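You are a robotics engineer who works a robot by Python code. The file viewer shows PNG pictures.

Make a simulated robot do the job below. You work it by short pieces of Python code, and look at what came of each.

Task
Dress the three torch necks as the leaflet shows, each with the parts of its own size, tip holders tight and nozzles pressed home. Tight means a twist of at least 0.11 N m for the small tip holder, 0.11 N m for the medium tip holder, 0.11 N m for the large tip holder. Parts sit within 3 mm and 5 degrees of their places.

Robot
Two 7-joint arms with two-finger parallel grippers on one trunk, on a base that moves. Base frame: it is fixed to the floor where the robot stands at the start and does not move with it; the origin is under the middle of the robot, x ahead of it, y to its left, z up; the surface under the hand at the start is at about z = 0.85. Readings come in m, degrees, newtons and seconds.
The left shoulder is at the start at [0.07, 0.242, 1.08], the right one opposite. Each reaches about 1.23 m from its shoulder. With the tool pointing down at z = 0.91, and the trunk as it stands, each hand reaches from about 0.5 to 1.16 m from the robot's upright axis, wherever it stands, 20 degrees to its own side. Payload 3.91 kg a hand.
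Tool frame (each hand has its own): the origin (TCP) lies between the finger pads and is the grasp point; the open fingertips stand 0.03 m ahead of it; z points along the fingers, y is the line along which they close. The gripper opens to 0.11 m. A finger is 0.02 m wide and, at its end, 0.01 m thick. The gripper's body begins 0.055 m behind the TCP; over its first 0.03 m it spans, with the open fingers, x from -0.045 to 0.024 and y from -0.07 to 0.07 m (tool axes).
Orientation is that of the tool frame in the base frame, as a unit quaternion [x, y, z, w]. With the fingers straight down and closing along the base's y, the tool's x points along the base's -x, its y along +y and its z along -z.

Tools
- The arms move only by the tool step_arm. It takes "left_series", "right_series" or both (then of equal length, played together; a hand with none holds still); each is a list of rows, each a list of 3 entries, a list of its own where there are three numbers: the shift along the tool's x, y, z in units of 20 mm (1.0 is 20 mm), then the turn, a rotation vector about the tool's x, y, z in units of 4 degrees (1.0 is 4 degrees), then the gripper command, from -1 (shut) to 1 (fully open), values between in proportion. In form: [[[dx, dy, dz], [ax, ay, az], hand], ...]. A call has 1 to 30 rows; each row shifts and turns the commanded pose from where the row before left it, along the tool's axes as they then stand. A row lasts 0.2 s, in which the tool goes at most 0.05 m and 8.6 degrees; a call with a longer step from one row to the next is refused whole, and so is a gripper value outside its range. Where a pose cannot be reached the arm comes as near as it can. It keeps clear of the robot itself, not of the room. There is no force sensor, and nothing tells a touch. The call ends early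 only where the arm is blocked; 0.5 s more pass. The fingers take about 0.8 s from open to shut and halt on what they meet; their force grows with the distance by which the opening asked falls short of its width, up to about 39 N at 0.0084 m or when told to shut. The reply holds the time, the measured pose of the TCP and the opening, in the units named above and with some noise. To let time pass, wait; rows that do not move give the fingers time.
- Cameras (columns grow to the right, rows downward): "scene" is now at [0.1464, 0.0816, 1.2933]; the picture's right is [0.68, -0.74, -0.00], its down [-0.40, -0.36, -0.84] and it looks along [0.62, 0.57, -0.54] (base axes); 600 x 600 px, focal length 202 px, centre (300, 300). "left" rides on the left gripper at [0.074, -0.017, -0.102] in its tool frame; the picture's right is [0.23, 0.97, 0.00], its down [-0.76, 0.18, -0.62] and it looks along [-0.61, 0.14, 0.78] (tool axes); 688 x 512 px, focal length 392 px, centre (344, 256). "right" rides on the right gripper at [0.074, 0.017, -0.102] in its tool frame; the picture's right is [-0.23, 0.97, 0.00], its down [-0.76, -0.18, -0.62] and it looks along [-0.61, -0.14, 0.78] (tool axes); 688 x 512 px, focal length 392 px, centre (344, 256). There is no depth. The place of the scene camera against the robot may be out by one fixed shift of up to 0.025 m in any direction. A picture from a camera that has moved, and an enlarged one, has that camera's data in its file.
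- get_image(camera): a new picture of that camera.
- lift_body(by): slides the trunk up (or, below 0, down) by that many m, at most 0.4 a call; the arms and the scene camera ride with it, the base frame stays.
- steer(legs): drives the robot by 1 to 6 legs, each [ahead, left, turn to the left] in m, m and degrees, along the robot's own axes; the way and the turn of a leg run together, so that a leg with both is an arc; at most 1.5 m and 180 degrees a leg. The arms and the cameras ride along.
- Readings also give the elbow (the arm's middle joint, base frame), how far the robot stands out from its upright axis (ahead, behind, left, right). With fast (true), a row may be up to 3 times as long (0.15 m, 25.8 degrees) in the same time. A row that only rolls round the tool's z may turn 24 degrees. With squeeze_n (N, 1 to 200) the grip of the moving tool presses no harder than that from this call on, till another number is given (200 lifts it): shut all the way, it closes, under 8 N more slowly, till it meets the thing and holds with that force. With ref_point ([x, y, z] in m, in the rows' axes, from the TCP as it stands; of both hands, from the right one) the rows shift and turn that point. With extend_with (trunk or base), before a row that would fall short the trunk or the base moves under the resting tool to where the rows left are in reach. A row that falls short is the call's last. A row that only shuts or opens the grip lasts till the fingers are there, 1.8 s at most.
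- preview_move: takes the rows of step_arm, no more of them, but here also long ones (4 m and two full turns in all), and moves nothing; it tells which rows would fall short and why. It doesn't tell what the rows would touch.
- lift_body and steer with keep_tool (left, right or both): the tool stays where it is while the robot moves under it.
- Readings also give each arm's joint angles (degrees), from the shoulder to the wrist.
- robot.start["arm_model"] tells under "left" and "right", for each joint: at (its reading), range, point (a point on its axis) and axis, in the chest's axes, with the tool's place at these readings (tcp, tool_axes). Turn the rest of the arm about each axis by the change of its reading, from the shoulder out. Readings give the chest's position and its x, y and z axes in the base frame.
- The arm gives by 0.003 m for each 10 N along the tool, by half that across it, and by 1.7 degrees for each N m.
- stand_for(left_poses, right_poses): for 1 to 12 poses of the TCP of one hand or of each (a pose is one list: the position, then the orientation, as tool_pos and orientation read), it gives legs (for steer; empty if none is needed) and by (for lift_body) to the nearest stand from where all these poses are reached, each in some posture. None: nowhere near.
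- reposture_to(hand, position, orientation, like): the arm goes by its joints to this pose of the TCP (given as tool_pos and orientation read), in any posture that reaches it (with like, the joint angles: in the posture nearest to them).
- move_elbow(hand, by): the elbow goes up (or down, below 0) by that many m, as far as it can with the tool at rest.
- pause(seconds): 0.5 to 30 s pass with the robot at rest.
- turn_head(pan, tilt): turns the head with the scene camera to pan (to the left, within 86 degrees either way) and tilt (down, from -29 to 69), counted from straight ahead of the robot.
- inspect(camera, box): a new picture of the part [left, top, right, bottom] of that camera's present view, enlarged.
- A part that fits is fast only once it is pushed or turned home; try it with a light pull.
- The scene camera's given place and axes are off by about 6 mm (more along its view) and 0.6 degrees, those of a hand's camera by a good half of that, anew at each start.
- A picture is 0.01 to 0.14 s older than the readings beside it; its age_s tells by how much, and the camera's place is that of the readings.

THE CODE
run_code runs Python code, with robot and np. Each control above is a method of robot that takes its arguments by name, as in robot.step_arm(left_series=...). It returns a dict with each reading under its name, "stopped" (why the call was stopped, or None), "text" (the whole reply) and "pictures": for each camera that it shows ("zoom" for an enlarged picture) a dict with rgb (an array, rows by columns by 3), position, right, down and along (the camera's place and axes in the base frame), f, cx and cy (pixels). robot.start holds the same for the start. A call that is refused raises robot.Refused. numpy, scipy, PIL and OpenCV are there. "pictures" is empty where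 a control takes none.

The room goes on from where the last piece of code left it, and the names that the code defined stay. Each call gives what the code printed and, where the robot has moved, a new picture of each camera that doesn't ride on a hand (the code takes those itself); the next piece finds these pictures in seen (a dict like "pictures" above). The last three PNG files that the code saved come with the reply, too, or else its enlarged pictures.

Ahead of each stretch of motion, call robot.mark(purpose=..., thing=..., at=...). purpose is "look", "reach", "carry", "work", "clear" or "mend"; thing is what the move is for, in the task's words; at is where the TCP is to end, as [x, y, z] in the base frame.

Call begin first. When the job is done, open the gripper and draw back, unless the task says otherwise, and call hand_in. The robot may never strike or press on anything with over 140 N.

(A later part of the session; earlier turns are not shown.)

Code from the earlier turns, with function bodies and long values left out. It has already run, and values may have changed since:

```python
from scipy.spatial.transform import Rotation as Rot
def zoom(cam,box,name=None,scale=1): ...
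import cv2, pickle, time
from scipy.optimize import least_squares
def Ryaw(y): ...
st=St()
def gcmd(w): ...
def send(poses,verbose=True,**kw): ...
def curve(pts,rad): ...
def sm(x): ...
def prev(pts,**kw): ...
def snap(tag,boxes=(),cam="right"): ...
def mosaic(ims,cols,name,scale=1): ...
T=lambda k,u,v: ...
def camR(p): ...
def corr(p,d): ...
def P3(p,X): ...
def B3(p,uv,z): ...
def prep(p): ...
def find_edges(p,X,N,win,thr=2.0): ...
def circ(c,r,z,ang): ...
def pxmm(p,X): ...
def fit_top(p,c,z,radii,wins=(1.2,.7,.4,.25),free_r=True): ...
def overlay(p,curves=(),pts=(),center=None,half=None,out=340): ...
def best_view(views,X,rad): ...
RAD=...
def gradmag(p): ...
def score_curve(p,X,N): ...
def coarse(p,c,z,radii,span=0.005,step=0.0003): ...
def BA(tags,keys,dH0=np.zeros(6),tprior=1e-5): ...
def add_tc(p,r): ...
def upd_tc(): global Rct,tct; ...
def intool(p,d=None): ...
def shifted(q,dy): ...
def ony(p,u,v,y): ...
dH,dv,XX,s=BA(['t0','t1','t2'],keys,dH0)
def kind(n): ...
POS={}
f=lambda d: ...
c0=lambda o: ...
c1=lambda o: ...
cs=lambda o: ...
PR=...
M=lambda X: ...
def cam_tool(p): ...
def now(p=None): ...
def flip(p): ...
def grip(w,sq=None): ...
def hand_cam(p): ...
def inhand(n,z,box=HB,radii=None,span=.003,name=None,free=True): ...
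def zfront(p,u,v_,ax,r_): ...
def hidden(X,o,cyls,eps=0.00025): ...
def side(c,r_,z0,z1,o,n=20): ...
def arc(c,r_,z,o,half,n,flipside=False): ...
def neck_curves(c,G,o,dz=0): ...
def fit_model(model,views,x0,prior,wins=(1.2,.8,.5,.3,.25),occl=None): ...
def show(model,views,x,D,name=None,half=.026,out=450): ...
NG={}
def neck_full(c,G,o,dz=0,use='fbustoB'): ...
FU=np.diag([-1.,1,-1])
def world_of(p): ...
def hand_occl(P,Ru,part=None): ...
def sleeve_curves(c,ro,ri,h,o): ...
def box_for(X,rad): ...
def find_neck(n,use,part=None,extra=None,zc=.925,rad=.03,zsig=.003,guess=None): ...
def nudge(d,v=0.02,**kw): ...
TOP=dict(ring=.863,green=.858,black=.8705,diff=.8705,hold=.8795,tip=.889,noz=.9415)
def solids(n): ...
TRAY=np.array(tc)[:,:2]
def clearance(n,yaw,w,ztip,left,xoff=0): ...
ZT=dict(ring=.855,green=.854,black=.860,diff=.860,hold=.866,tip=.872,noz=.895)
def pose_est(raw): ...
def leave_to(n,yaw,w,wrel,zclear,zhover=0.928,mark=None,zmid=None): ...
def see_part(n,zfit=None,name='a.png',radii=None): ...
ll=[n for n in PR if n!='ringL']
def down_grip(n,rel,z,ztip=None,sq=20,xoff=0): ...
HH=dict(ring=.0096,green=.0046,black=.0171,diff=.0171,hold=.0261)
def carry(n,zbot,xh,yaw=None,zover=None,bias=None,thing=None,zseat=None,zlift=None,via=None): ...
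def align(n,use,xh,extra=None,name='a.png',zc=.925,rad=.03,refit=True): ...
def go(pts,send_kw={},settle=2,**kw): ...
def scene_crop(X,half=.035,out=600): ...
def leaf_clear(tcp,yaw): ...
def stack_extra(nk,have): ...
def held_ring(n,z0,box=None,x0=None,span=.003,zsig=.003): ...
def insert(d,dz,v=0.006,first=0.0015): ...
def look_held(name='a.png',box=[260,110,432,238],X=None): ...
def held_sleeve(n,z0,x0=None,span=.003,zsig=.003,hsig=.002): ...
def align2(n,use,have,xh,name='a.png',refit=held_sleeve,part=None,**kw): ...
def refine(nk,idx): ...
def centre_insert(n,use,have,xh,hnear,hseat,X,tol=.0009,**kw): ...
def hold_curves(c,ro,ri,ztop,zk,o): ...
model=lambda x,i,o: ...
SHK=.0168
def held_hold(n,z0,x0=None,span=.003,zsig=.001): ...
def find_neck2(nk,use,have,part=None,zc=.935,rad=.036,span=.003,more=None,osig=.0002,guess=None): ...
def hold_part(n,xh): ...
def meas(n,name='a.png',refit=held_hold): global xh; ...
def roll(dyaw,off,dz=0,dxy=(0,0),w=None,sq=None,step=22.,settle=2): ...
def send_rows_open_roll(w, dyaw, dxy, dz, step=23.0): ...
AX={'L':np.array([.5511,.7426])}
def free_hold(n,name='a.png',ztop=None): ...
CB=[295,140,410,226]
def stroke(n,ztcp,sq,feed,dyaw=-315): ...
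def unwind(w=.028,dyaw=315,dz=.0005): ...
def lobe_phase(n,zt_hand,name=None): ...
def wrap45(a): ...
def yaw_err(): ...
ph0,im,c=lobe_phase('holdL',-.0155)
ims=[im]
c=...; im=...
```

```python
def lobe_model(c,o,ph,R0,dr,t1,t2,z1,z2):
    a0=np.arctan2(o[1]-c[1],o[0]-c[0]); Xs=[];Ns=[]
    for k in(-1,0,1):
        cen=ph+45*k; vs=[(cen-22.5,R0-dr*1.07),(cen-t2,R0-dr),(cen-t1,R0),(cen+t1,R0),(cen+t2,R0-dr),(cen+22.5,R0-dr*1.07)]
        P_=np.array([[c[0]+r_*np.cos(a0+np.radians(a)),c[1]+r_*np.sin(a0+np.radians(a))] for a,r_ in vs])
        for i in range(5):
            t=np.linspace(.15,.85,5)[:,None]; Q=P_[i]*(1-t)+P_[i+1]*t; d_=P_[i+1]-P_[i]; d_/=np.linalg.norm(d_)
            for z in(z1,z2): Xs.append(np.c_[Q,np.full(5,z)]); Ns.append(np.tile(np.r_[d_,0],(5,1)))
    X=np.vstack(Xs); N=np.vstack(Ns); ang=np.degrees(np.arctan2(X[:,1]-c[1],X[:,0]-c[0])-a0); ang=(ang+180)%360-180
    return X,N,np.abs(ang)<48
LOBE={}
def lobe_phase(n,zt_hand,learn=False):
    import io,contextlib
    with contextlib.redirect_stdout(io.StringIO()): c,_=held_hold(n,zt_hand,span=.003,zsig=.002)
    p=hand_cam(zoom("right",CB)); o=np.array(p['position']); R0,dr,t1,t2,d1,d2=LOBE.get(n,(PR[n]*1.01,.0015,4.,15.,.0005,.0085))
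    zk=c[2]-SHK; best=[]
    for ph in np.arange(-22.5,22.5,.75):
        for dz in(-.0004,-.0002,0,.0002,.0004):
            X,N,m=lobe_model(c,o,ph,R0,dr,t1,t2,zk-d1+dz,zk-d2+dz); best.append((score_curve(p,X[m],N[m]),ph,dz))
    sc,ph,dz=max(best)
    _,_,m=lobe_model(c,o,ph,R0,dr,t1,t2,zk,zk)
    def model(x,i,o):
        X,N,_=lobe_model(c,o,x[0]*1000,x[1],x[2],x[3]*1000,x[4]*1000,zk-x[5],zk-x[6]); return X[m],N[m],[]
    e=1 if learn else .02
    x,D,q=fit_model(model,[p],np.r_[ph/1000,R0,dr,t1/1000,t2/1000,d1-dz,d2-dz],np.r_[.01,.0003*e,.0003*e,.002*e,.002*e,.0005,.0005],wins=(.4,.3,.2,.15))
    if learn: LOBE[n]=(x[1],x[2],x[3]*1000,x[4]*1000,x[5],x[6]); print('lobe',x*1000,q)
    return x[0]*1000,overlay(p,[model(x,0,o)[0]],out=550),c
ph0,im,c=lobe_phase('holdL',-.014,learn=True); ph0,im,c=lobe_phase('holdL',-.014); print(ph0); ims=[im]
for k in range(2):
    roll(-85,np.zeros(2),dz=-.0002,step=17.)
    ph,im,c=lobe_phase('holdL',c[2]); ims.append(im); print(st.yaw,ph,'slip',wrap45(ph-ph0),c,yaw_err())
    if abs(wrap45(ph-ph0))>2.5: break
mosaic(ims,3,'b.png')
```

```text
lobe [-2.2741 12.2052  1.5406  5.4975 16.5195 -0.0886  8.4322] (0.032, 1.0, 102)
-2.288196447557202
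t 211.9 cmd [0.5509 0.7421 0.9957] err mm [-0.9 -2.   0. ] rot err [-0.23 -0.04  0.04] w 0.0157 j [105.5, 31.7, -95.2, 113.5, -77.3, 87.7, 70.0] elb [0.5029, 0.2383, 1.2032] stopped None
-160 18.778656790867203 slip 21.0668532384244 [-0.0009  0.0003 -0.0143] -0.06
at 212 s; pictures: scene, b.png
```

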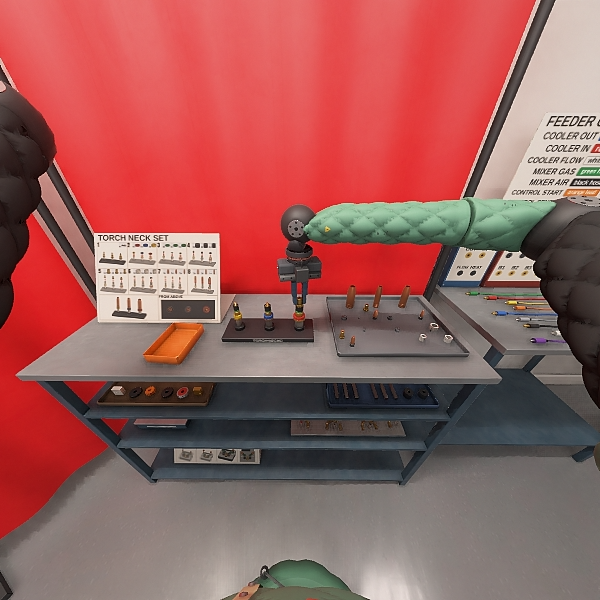

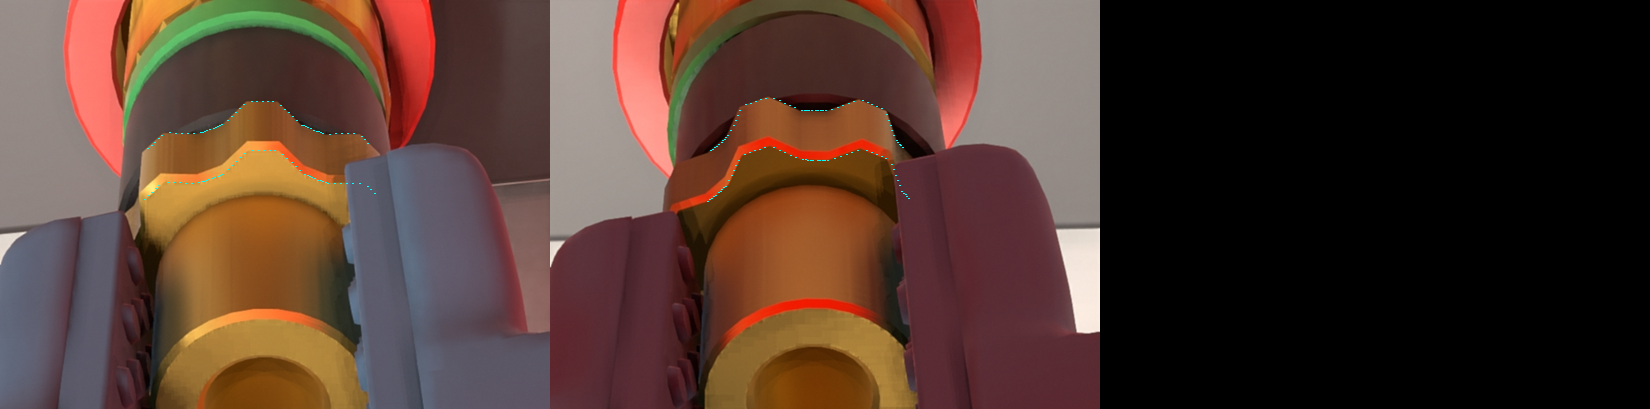

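```python
ph0=ph; print('before',yaw_err(),st.last['right_joint angles'])
grip(0.0,30)
ph1,im0,c=lobe_phase('holdL',c[2]); print('after squeeze',ph1,yaw_err())
roll(-16,np.zeros(2),step=4.,settle=0)
ph,im,c=lobe_phase('holdL',c[2]); print(st.yaw,ph,'slip',wrap45(ph-ph1),c,yaw_err())
fullA=robot.get_image(camera="right")['pictures']['right']; zA=[zoom("right",b) for b in([0,0,229,171],[459,0,688,171],[0,100,229,271],[459,100,688,271])]
mosaic([im0,im,fullA['rgb']],3,'b.png')
```

```text
before -0.06 [105.5, 31.7, -95.2, 113.5, -77.3, 87.7, 70.0]
t 212.5 cmd [0.5509 0.7421 0.9957] err mm [-0.9 -2.   0. ] rot err [-0.25  0.07 -0.08] w 0.0152 j [105.5, 31.7, -95.2, 113.5, -77.2, 87.7, 70.0] elb [0.5029, 0.2383, 1.2032] stopped None
after squeeze 18.843225329446675 -0.11
t 214.2 cmd [0.5509 0.7421 0.9957] err mm [-0.8 -1.9  0.1] rot err [-0.11 -0.12  0.36] w 0.015 j [106.6, 31.7, -96.6, 113.6, -76.8, 86.3, 85.3] elb [0.5008, 0.2407, 1.2116] stopped None
-176 -14.304183028629655 slip 11.852591641923667 [-0.0009  0.0003 -0.0141] 0.39
at 214 s; pictures: scene
```

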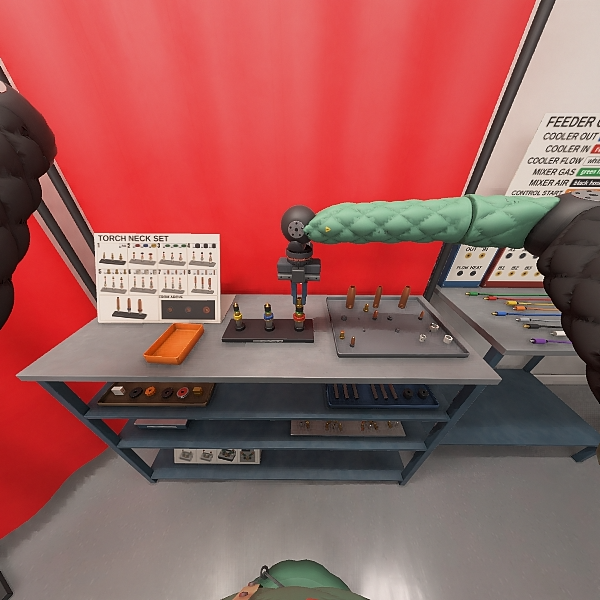

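```python
st.last=robot.pause(seconds=0.5); print('held',yaw_err(),st.last['right_joint angles'],st.last['right_orientation'])
fullA=robot.get_image(camera="right")['pictures']['right']; BX=([0,0,229,171],[459,0,688,171],[0,100,229,271],[459,100,688,271]); zA=[zoom("right",b) for b in BX]
robot.mark(purpose="clear",thing="large tip holder",at=[float(st.p[0]),float(st.p[1]),1.02])
send([(st.p.copy(),st.R.copy(),.028)]*2,squeeze_n=200); print('open',yaw_err())
fullB=robot.get_image(camera="right")['pictures']['right']; zB=[zoom("right",b) for b in BX]
mosaic([fullA['rgb'],fullB['rgb']],2,'b.png')
st.zt=.9805; res=free_hold('holdL')
```

```text
held 0.09 [106.7, 31.7, -96.7, 113.6, -76.8, 86.3, 85.5] [0.999, 0.036, 0.0, 0.001]
t 215.4 cmd [0.5509 0.7421 0.9957] err mm [-2.  -2.1 -0.7] rot err [-0.11 -0.    0.13] w 0.0275 j [106.7, 31.7, -96.6, 113.7, -76.7, 86.4, 85.6] elb [0.5008, 0.2407, 1.2116] stopped None
open 0.17
neck L off mm [-1.59 -1.32 -0.39] parts [-0.38  0.41 -0.04  0.44  0.12 -0.52] (0.051, 0.88, 239) tilt [-0.19  0.02  0.17]
holder top by size 0.98157  by axis 0.97989 holder-neck (hand axes) mm [-1.12  0.09] shank 16.8 (0.026, 0.97, 213) | neck axis in hand [-0.82  0.09] bias [-1.98 -1.85  0.08]
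at 215 s; pictures: scene, b.png, a.png
```

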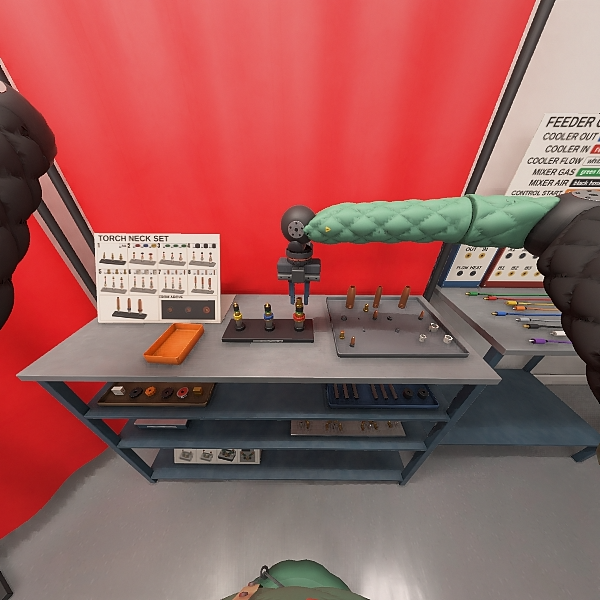

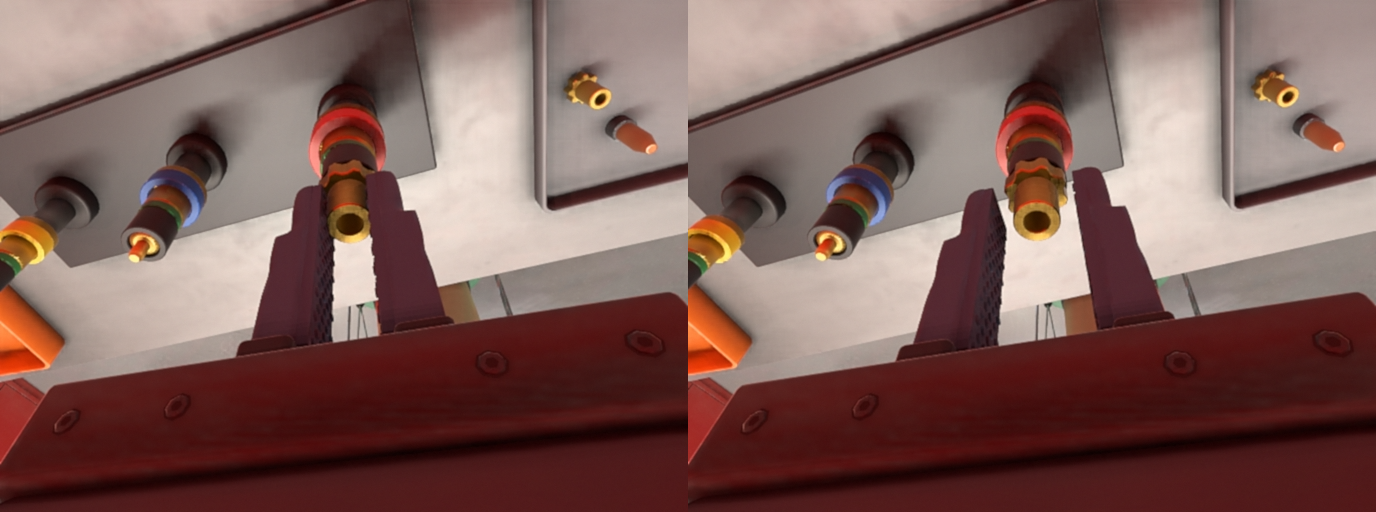

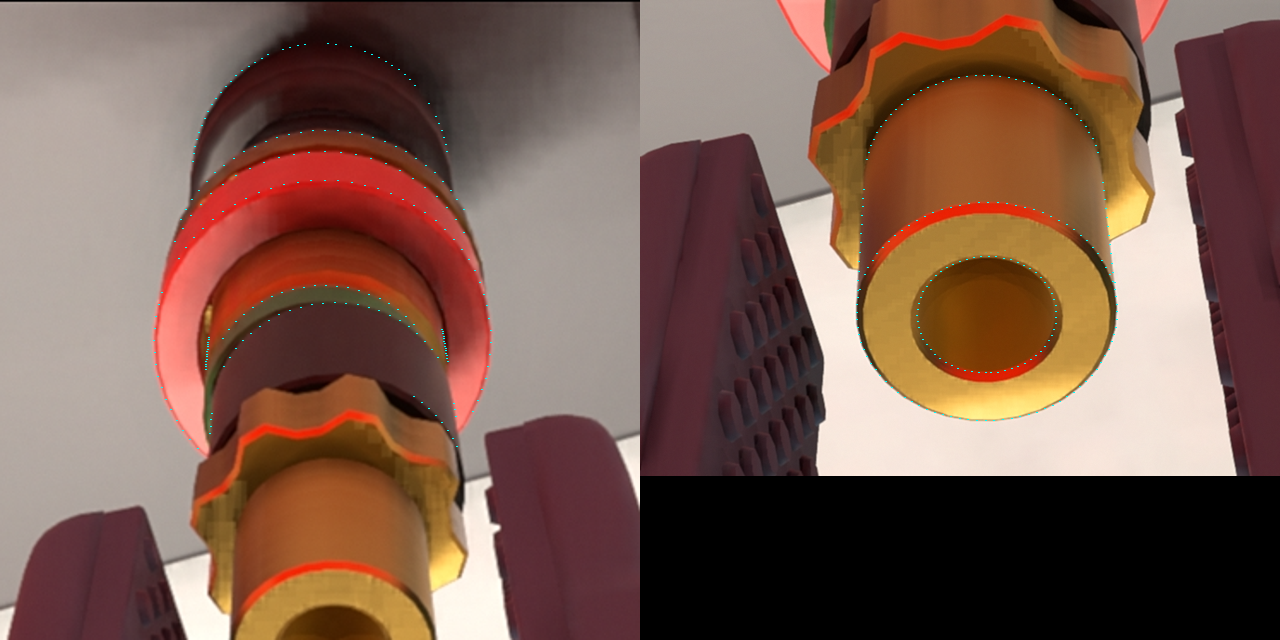

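```python
def pose_change(zA,zB,pts):
    rows=[];rhs=[]
    for X in pts:
        best=None
        for a,b in zip(zA,zB):
            pa=corr(a,dH); u,v_=P3(pa,X)[0]; m=min(u,688-u,v_,512-v_)
            if best is None or m>best[0]: best=(m,a,b,pa,u,v_)
        m,a,b,pa,u,v_=best
        if m<42: print('skip',X); continue
        u,v_=int(u),int(v_); g=lambda p: cv2.GaussianBlur(cv2.cvtColor(p['rgb'],cv2.COLOR_RGB2GRAY).astype(np.float32),(0,0),1.2)
        W=np.array([[1,0,u-40],[0,1,v_-40]],np.float32); cc,W=cv2.findTransformECC(g(a)[v_-40:v_+40,u-40:u+40],g(b),W,cv2.MOTION_TRANSLATION,(3,100,1e-6),None,1)
        sh=W[:,2]-[u-40,v_-40]; print(X,sh,round(cc,3)); rows.append((pa,X,sh))
    P=np.array(st.last['right_tool_pos'])
    def fn(x):
        out=[]
        for pa,X,sh in rows:
            Y=Rot.from_rotvec(-x[3:]).apply(X-P-x[:3])+P; out.append((P3(pa,Y)[0]-P3(pa,X)[0]-sh)/.3)
        return np.r_[np.concatenate(out),x[3:5]/.002]
    s=least_squares(fn,np.zeros(6),x_scale=1e-3); print('hand moved mm',s.x[:3]*1000,'deg',np.degrees(s.x[3:]),np.abs(s.fun).max())
pose_change(zA,zB,[np.r_[NG['M'][:2],.962],np.r_[NG['M'][:2],.875],np.r_[NG['S'][:2],.875],np.r_[NG['M'][:2],.92],POS['holdS']-[0,0,.008],POS['tipM']-[0,0,.004],POS['tipM']-[0,0,.026],np.r_[TRAY[3],.866]])
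```

```text
[0.5361 0.8346 0.962 ] [-4.3061 -4.7758] 0.991
[0.5361 0.8346 0.875 ] [-3.1199 -4.7969] 0.987
[0.5225 0.929  0.875 ] [-3.4602 -3.3075] 0.997
[0.5361 0.8346 0.92  ] [-3.4524 -5.0146] 0.995
[0.5406 0.605  0.8711] [-1.6382 -6.7387] 0.998
[0.5116 0.5752 0.8841] [-1.2587 -6.4431] 0.999
[0.5116 0.5752 0.8621] [-1.3687 -6.1119] 0.998
[0.4632 0.6152 0.866 ] [-1.3302 -4.9567] 0.999
hand moved mm [-0.8699 -0.2771  0.2473] deg [-0.0432  0.0709 -0.0483] 1.1827753382226547
at 215 s; pictures: none, as the robot has not moved
```

```python
ll.remove('holdL')
def leave_to(n,yaw,w,wrel,zclear,zhover=0.928,mark=None,zmid=None):
    if wrel is not None:
        robot.mark(purpose="clear",thing=mark[0],at=[float(st.p[0]),float(st.p[1]),zclear]); grip(wrel,200)
    robot.mark(purpose="reach",thing=mark[1],at=[float(POS[n][0]),float(POS[n][1]),ZT[kind(n)]+.03])
    z1=zclear+.03; z2=zmid or max(1.0,zhover+.04); tgt=np.r_[POS[n][:2],zhover]-[-.0012,-.001,.0008]
    pts=[[st.p[0],st.p[1],z1],[tgt[0],tgt[1],z2],tgt]
    out,s=curve([st.p]+pts,.03); f0=(zclear-st.p[2])/s[-1]
    return go(pts,yaw=yaw,w=w,rad=.03,yspan=(f0,1-.03/s[-1]),wspan=(f0,.85))
RAD['holdL']=[.00838,.00448]; RAD.update(holdM=[.00685,.00345],holdS=[.00555,.00295])
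r=leave_to('holdM',-55,.024,None,1.018,mark=("large tip holder","medium tip holder"),zmid=1.03,zhover=.93)
rel,z=see_part('holdM',zfit=.8786)
```

```text
t 222.3 cmd [0.7044 0.5137 0.9292] err mm [-0.61 -2.51  0.1 ] rot err [ 0.2  -0.11 -0.03] w 0.0248 j [96.5, 50.7, -93.1, 104.5, -85.8, 90.4, -62.2] elb [0.4347, 0.083, 1.1163] stopped None
part holdM [0.7043 0.5119 0.8791] map [0.7032 0.5127 0.8791] z est [0.9293 0.9308 0.9295 0.9309] 0.9303 rel mm [0.39 0.63] (0.058, 0.9, 180) tilt [ 0.15 -0.05 -0.09]
at 222 s; pictures: scene, a.png
```

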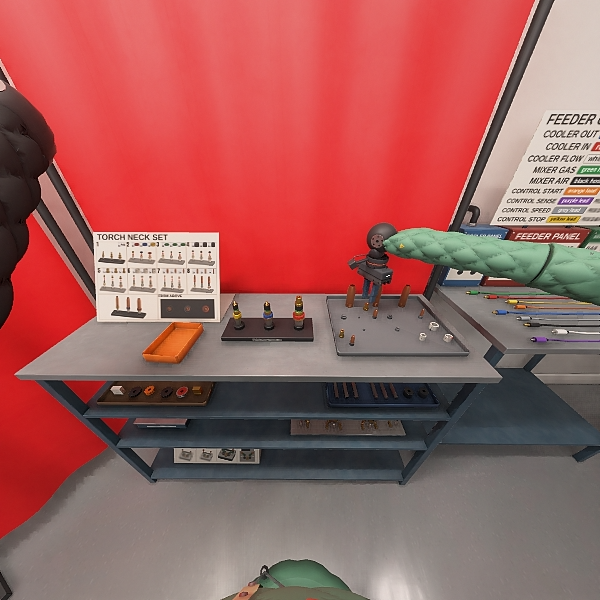

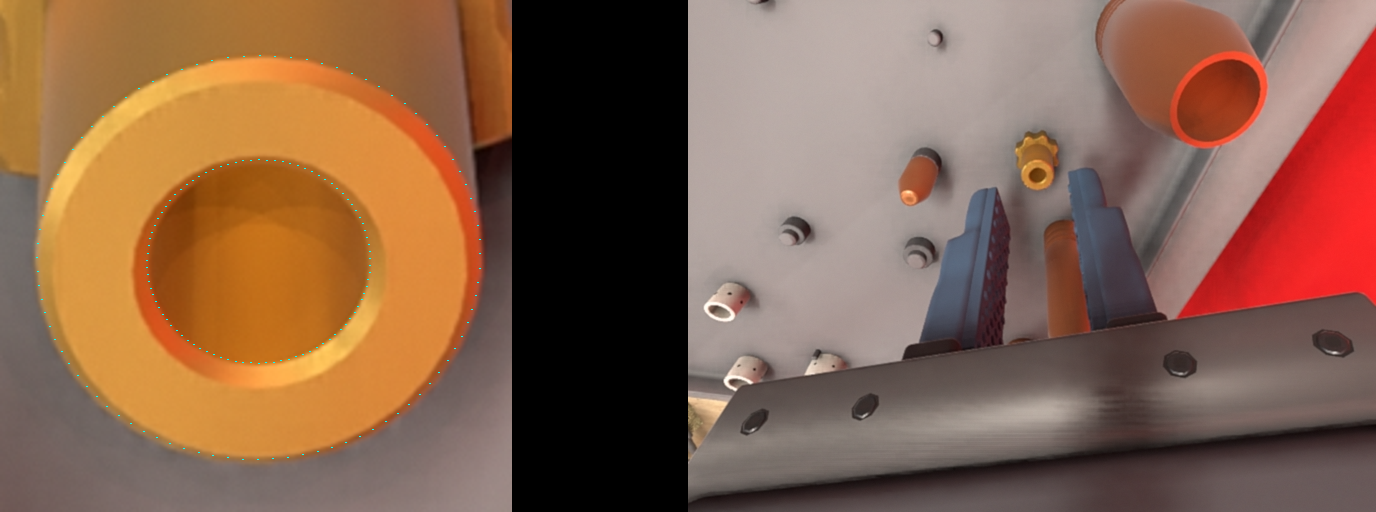

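```python
TOP['hold']=.879; HH['hold']=.0255
z0=down_grip('holdM',rel,z,ztip=.8655,sq=20)
xh,im1=held_hold('holdM',z0); print(z0,st.last['right_tool_pos']); im1.save('b.png')
assert abs(xh[2]-z0)<.0025 and abs(xh[0])<.003 and .011<st.last['right_gripper_width']<.0145
NB_=np.array([-0.0012,-0.0005,-0.0003])
r=carry('holdM',0.990,xh,yaw=78,thing="medium tip holder",zseat=.96,zover=.975)
d,h=align2('holdM','bstoB',['ring','green','black'],xh,refit=held_hold,part=hold_part('holdM',xh))
```

```text
t 223.2 cmd [0.7048 0.5143 0.8944] err mm [-2.5  -2.04  0.11] rot err [ 0.2  -0.11 -0.03] w 0.0248 j [94.2, 50.8, -93.8, 104.7, -87.9, 88.3, -62.1] elb [0.4341, 0.0847, 1.1022] stopped None
t 224.9 cmd [0.7048 0.5143 0.8944] err mm [-2.6  -2.14  0.01] rot err [ 0.15 -0.21 -0.13] w 0.0122 j [94.1, 50.8, -93.8, 104.8, -88.1, 88.2, -62.1] elb [0.4333, 0.0842, 1.0995] stopped None
held holdM [ -0.71   0.3  -15.84  17.22] (0.032, 0.96, 116)
-0.016900000000000026 [0.7022, 0.5122, 0.8944]
t 231.9 cmd [0.5379 0.8354 1.0369] err mm [-1.03 -2.19 -2.38] rot err [-0.09 -0.07 -0.02] w 0.0121 j [98.3, 21.4, -82.7, 106.6, -80.0, 97.5, -162.7] elb [0.5359, 0.3355, 1.1571] stopped None
t 232.8 cmd [0.5378 0.8357 1.0316] err mm [-1.66 -1.71 -1.54] rot err [-0.09 -0.07 -0.02] w 0.0121 j [98.1, 21.3, -82.9, 106.6, -80.3, 97.3, -162.6] elb [0.5381, 0.3366, 1.1558] stopped None
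held holdM [ -0.41   0.16 -16.28  17.03] (0.02, 1.0, 114)
neck M off mm [-1.4   0.88  0.8 ] parts [ 0.5  -0.22  0.47 -0.39 -0.27 -0.08] (0.035, 0.96, 354) tilt [-0.06  0.06 -0.1 ]
delta mm [0.07 0.4 ] bottom height 0.98885 bias mm [-1.22 -0.86 -1.45]
at 233 s; pictures: scene, b.png, a.png
```

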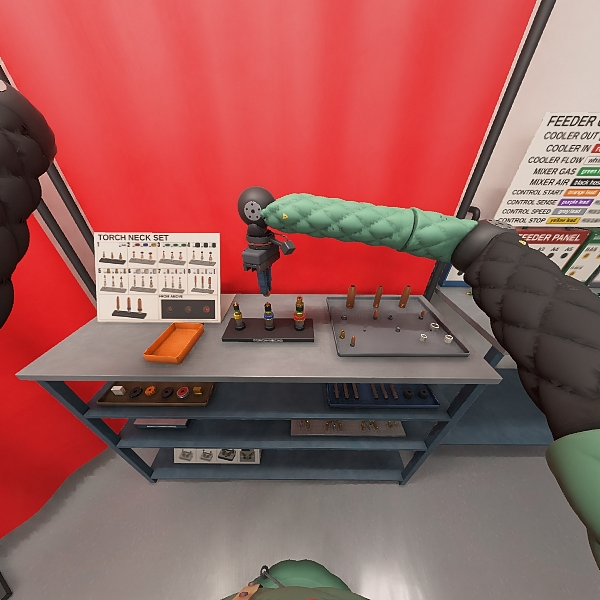

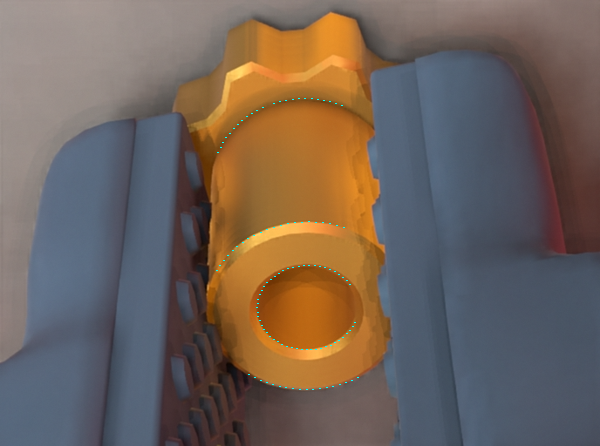

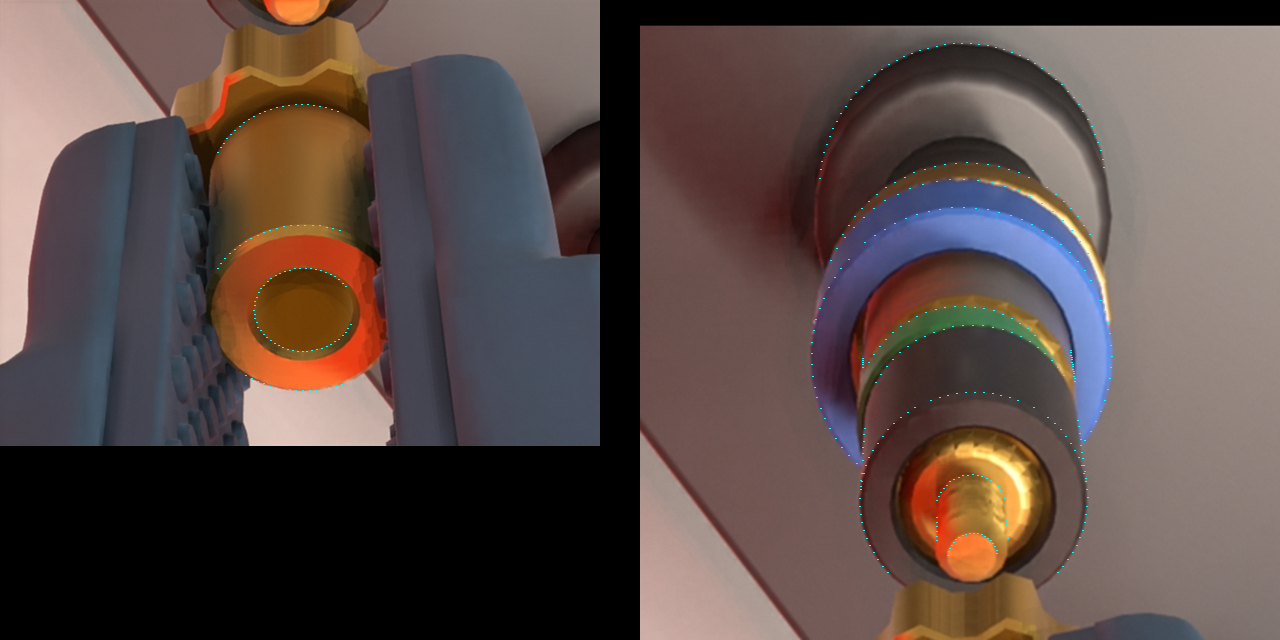

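```python
xh=np.array([-.00042,.0002,-.01625])
nudge([d[0]*.6,d[1]*.6,0.9662-h],v=.01)
d,h=meas('holdM',refit=None,name='b.png')
if np.linalg.norm(d)<.0008:
    insert(d*.6,0.9575-h,v=.0025,first=.0005)
    xn,im1=held_hold('holdM',xh[2],x0=xh); im1.save('c.png')
    d,h=meas('holdM',refit=None); print('commanded bottom',st.p[2]+xh[2]-HH['hold'])
```

```text
t 234.5 cmd [0.5378 0.836  1.009 ] err mm [-1.2  -1.75 -1.69] rot err [-0.09 -0.07 -0.02] w 0.0121 j [96.7, 21.6, -83.8, 107.3, -81.9, 96.3, -162.4] elb [0.538, 0.3379, 1.1412] stopped None
neck M off mm [0.42 0.04 0.66] parts [ 0.5  -0.22  0.46 -0.38 -0.27 -0.1 ] (0.038, 0.96, 259) tilt [-0.03  0.04 -0.05]
delta mm [0.23 0.9 ] bottom height 0.96514 bias mm [-1.6  -1.88 -2.1 ]
at 235 s; pictures: scene, b.png
```

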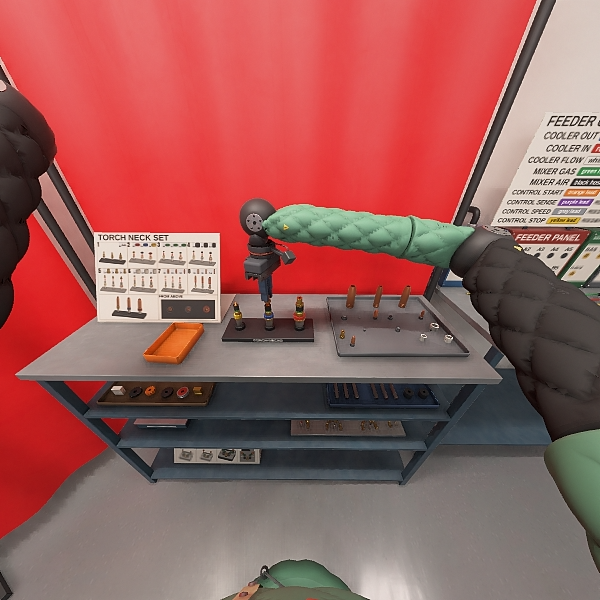

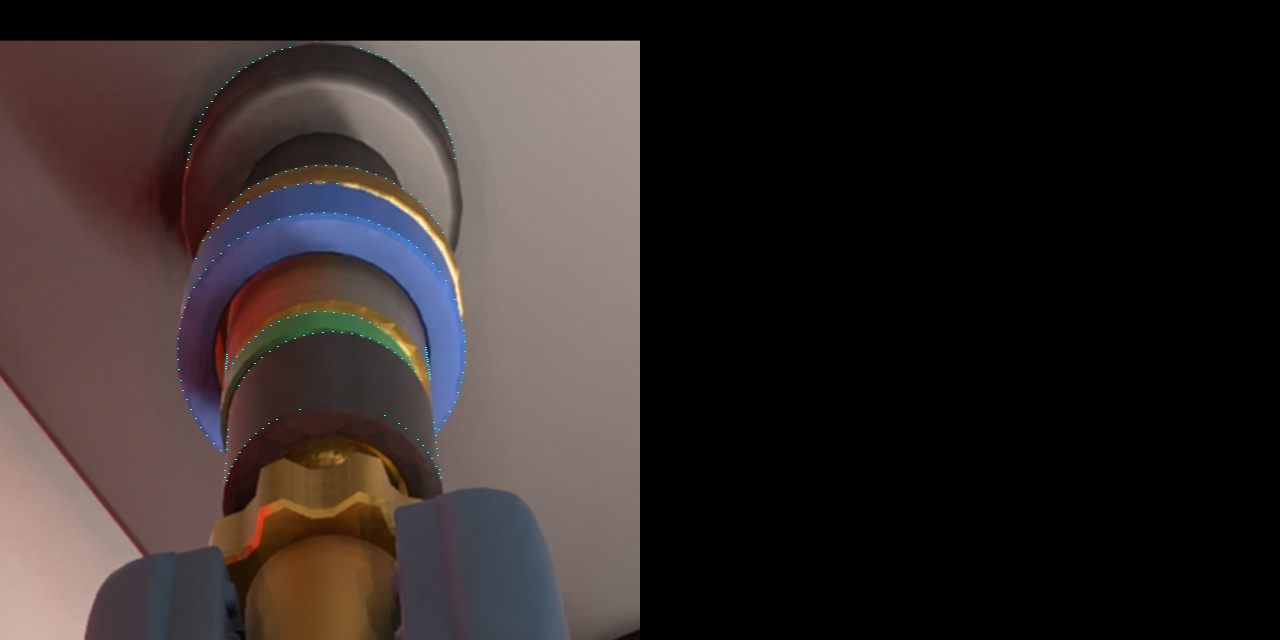

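```python
insert(d*.65,0.9572-h,v=.0025,first=.0001)
xn,im1=held_hold('holdM',xh[2],x0=xh); im1.save('c.png')
d,h=meas('holdM',refit=None); print('commanded bottom',st.p[2]+xh[2]-HH['hold'])
```

```text
t 236.2 cmd [0.5379 0.8365 1.001 ] err mm [-2.05 -2.34  0.45] rot err [-0.09 -0.07 -0.09] w 0.0122 j [96.3, 21.5, -84.1, 107.4, -82.4, 96.0, -162.4] elb [0.5388, 0.3319, 1.138] stopped None
held holdM [ -0.5    0.19 -16.24  16.99] (0.022, 1.0, 116)
neck M off mm [-1.51  0.05 -0.55] parts [ 0.48 -0.2   0.45 -0.37 -0.28 -0.08] (0.041, 0.96, 248) tilt [-0.06 -0.04 -0.04]
delta mm [ 0.02 -0.02] bottom height 0.95856 bias mm [-1.6  -1.52 -0.74]
commanded bottom 0.959297364703648
at 236 s; pictures: scene, c.png, a.png
```

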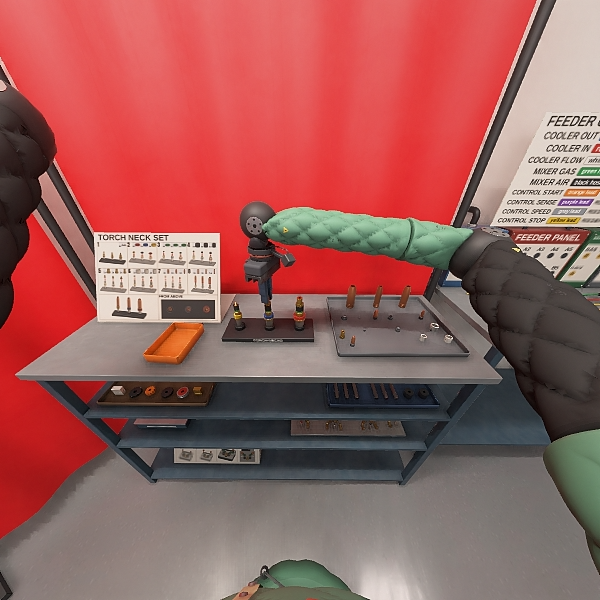

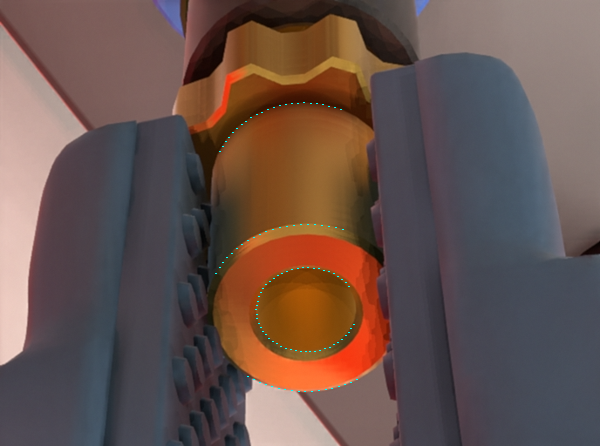

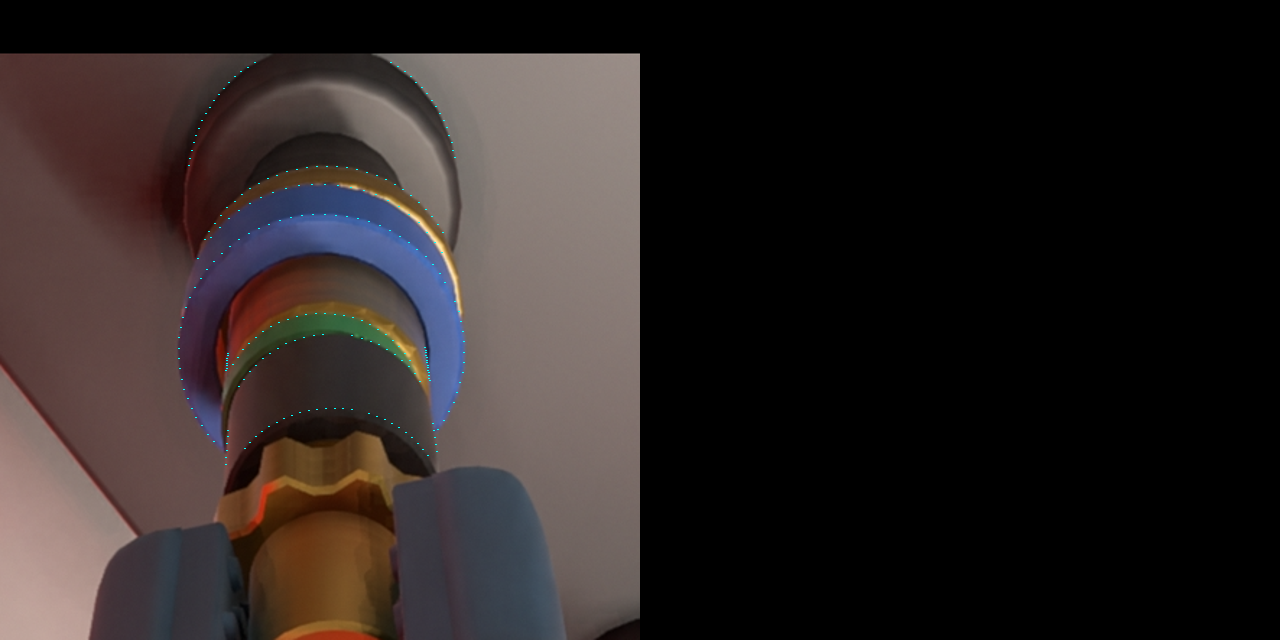

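```python
robot.mark(purpose="work",thing="medium tip holder",at=[.5361,.8346,.9965])
ph0,im0,c=lobe_phase('holdM',xh[2],learn=True)
OFF=np.array([-.00042,0.]); AX['M']=(st.p+Ryaw(st.yaw)@FU@np.r_[OFF,0])[:2]+[-.0002,-.0002]; print(AX['M']-NG['M'][:2])
send([(st.p+[0,0,-.0013],st.R.copy(),0.0)],verbose=False)
roll(-328,OFF,dz=-.0004,dxy=(-.0002,-.0002),step=23.)
ph,im,c=lobe_phase('holdM',xh[2]); print(ph0,ph); mosaic([im0,im],2,'b.png')
d,h=meas('holdM',refit=None); print('commanded bottom',st.p[2]+xh[2]-HH['hold'])
```

```text
lobe [-19.0964  10.0657   1.5231   6.1042  15.871    0.0062   8.6463] (0.044, 0.95, 97)
[0.0015 0.0013]
t 240.5 cmd [0.5375 0.8363 0.9993] err mm [-1.51 -1.52  0.55] rot err [ 0.06 -0.32 -0.37] w 0.0121 j [115.8, 20.0, -106.2, 107.7, -69.3, 76.6, 161.3] elb [0.4966, 0.3386, 1.2946] stopped None
-19.096413106224364 -18.795271043189413
neck M off mm [-1.02 -0.09  0.16] parts [ 0.51 -0.23  0.39 -0.39 -0.24 -0.08] (0.029, 0.94, 244) tilt [ 0.06 -0.27 -0.44]
delta mm [ 0.03 -0.14] bottom height 0.95743 bias mm [-1.57 -1.18 -0.17]
commanded bottom 0.9575973647036481
at 241 s; pictures: scene, b.png, a.png
```

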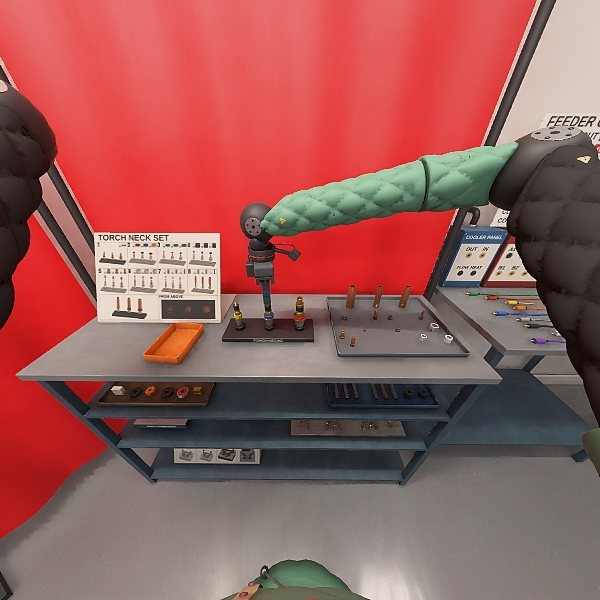

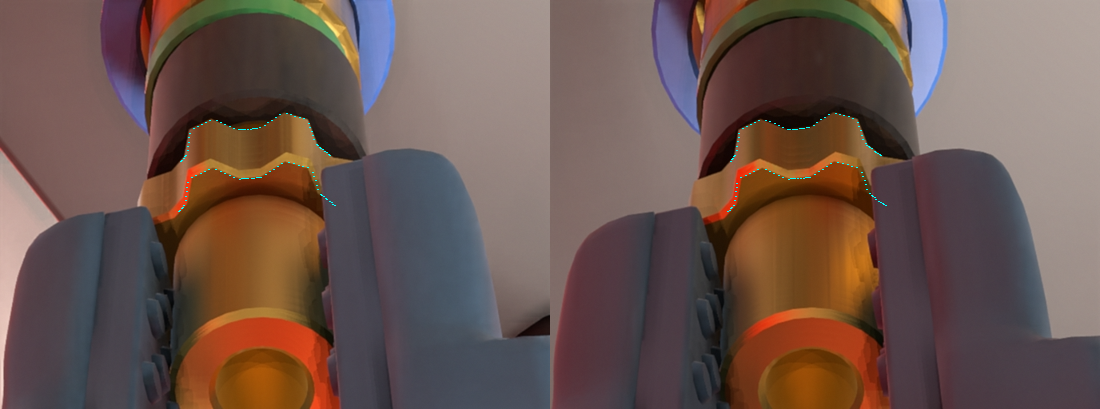

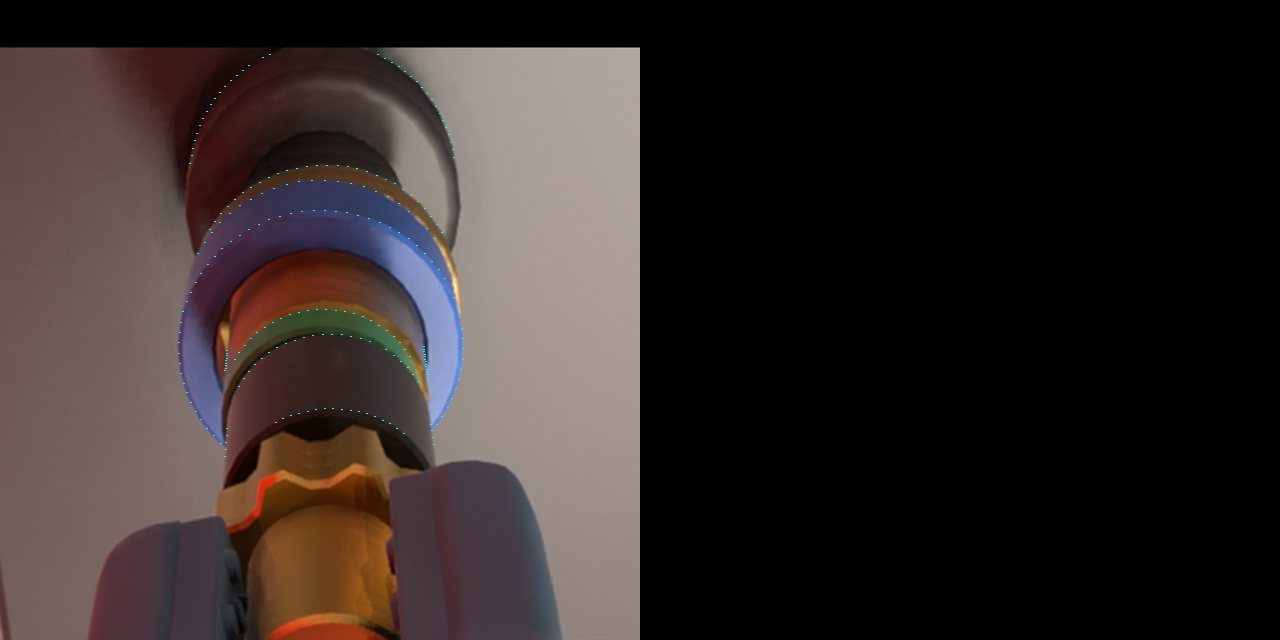

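```python
def stroke2(n,ztcp,sq,feed,parts,step=23.):
    send([(np.r_[AX[n[-1]],ztcp],st.R.copy(),st.w)],verbose=False); grip(0.0,sq)
    zt=st.zt-(ztcp+BZ[n[-1]]); ph0,im0,c=lobe_phase(n,zt); ims=[im0]; slip=0
    for a in parts:
        roll(a,np.zeros(2),dz=feed*a/360,step=step); ph,im,c=lobe_phase(n,c[2]); ims.append(im); slip=wrap45(ph-ph0); print('yaw',st.yaw,'slip',round(slip,1),(c*1000).round(2),yaw_err())
        if abs(slip)>3: break
    mosaic(ims,3,'b.png'); return abs(slip)>3
BZ=dict(M=-.0012,S=-.001)
st.zt=.9574+.0255
for k in range(2):
    unwind(w=.025,dyaw=328,dz=.0012 if k==0 else .0005); res=free_hold('holdM'); st.zt=res[1]
    if stroke2('holdM',st.zt+.0155-BZ['M'],18,.001,[-328]): break
    st.zt-=.0009
```

```text
t 245.1 cmd [0.5375 0.8363 1.0005] err mm [-1.61 -2.62  0.75] rot err [0.   0.   0.23] w 0.0253 j [95.8, 21.7, -83.9, 107.8, -82.9, 96.1, -162.5] elb [0.5418, 0.332, 1.1364] stopped None
neck M off mm [-0.64  0.78 -0.22] parts [ 0.46 -0.21  0.45 -0.34 -0.27 -0.06] (0.037, 0.97, 265) tilt [ 0.01 -0.12  0.11]
holder top by size 0.98312  by axis 0.98315 holder-neck (hand axes) mm [0.02 0.02] shank 17.03 (0.017, 1.0, 213) | neck axis in hand [0.29 0.01] bias [-1.48 -2.03  0.15]
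t 246.5 cmd [0.5377 0.8359 0.9999] err mm [-2.86 -0.93 -0.25] rot err [-0.32  0.03  0.07] w 0.0126 j [95.7, 21.6, -83.9, 107.6, -82.8, 96.2, -162.3] elb [0.5418, 0.332, 1.1364] stopped None
t 250.8 cmd [0.5377 0.8359 0.9989] err mm [-1.16 -1.73 -0.24] rot err [ 0.03 -0.16 -0.46] w 0.0121 j [115.2, 20.1, -105.9, 107.8, -69.8, 76.9, 161.6] elb [0.4988, 0.3392, 1.2963] stopped None
yaw -250 slip 14.7 [  0.47   0.15 -15.88] -0.54
at 251 s; pictures: scene, a.png, b.png
```

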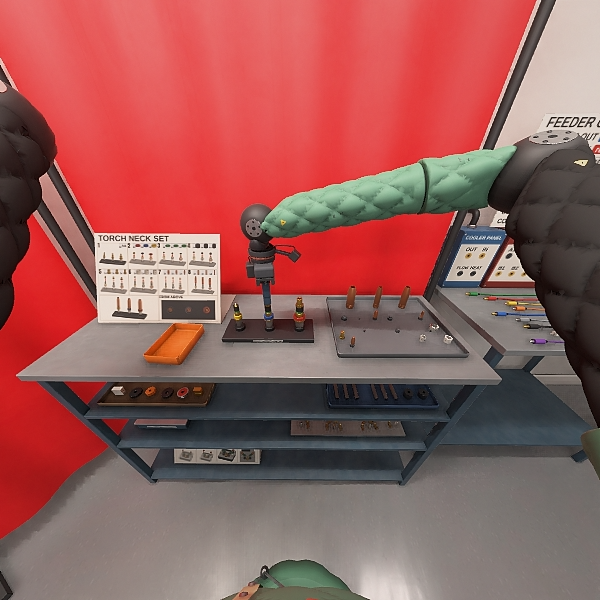

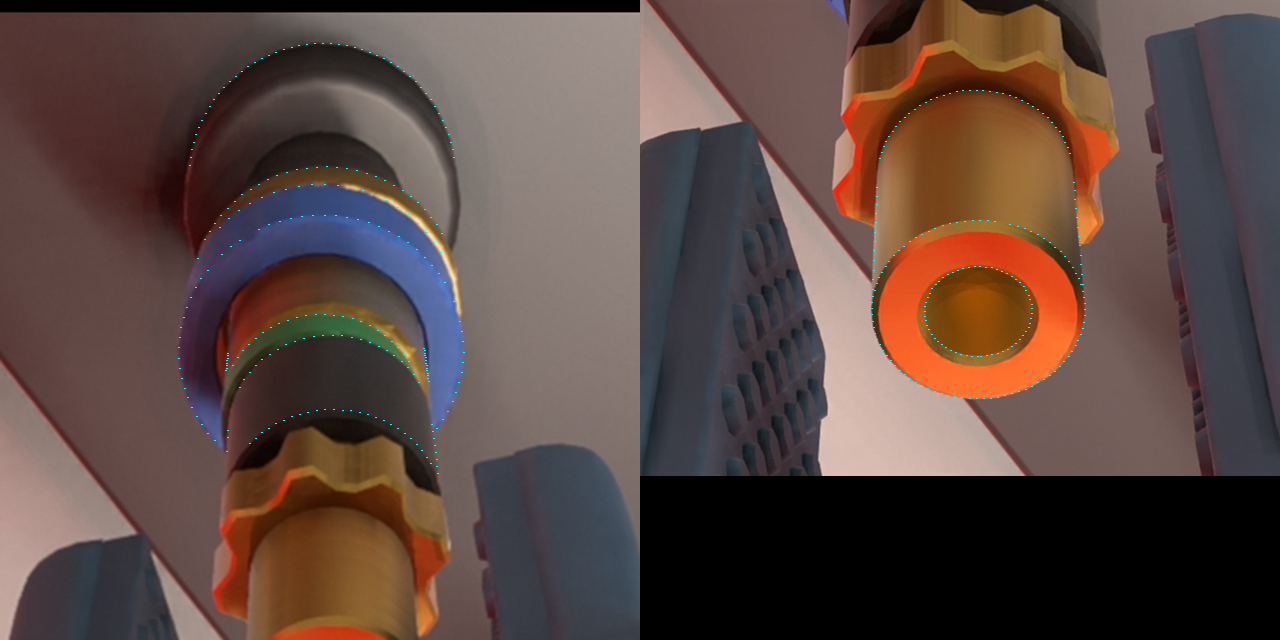

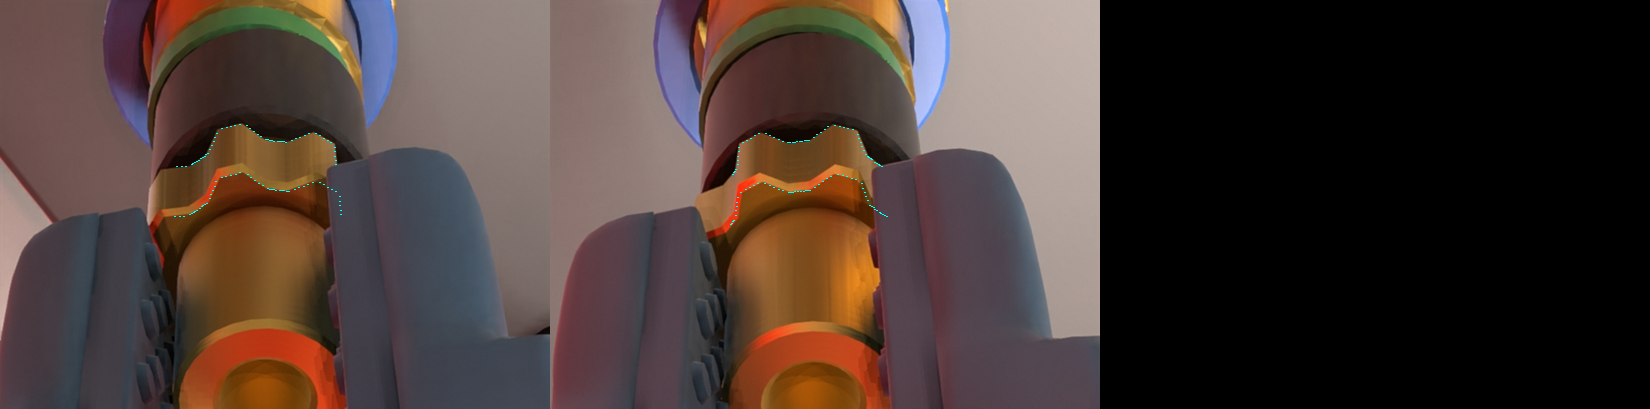

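```python
unwind(w=.025,dyaw=328,dz=.0005); res=free_hold('holdM'); st.zt=res[1]
```

```text
t 255.3 cmd [0.5377 0.8359 0.9994] err mm [-2.36 -0.93 -1.94] rot err [-0.07  0.09 -0.09] w 0.0253 j [95.4, 21.6, -83.7, 107.6, -83.0, 96.3, -162.2] elb [0.5403, 0.3339, 1.1355] stopped None
neck M off mm [-2.15  0.75 -0.91] parts [ 0.47 -0.22  0.45 -0.36 -0.28 -0.08] (0.038, 0.96, 268) tilt [-0.03  0.05 -0.04]
holder top by size 0.98241  by axis 0.98228 holder-neck (hand axes) mm [-0.08  0.04] shank 17.01 (0.017, 1.0, 214) | neck axis in hand [ 0.23 -0.97] bias [-2.52 -1.36 -0.6 ]
at 255 s; pictures: scene, a.png
```

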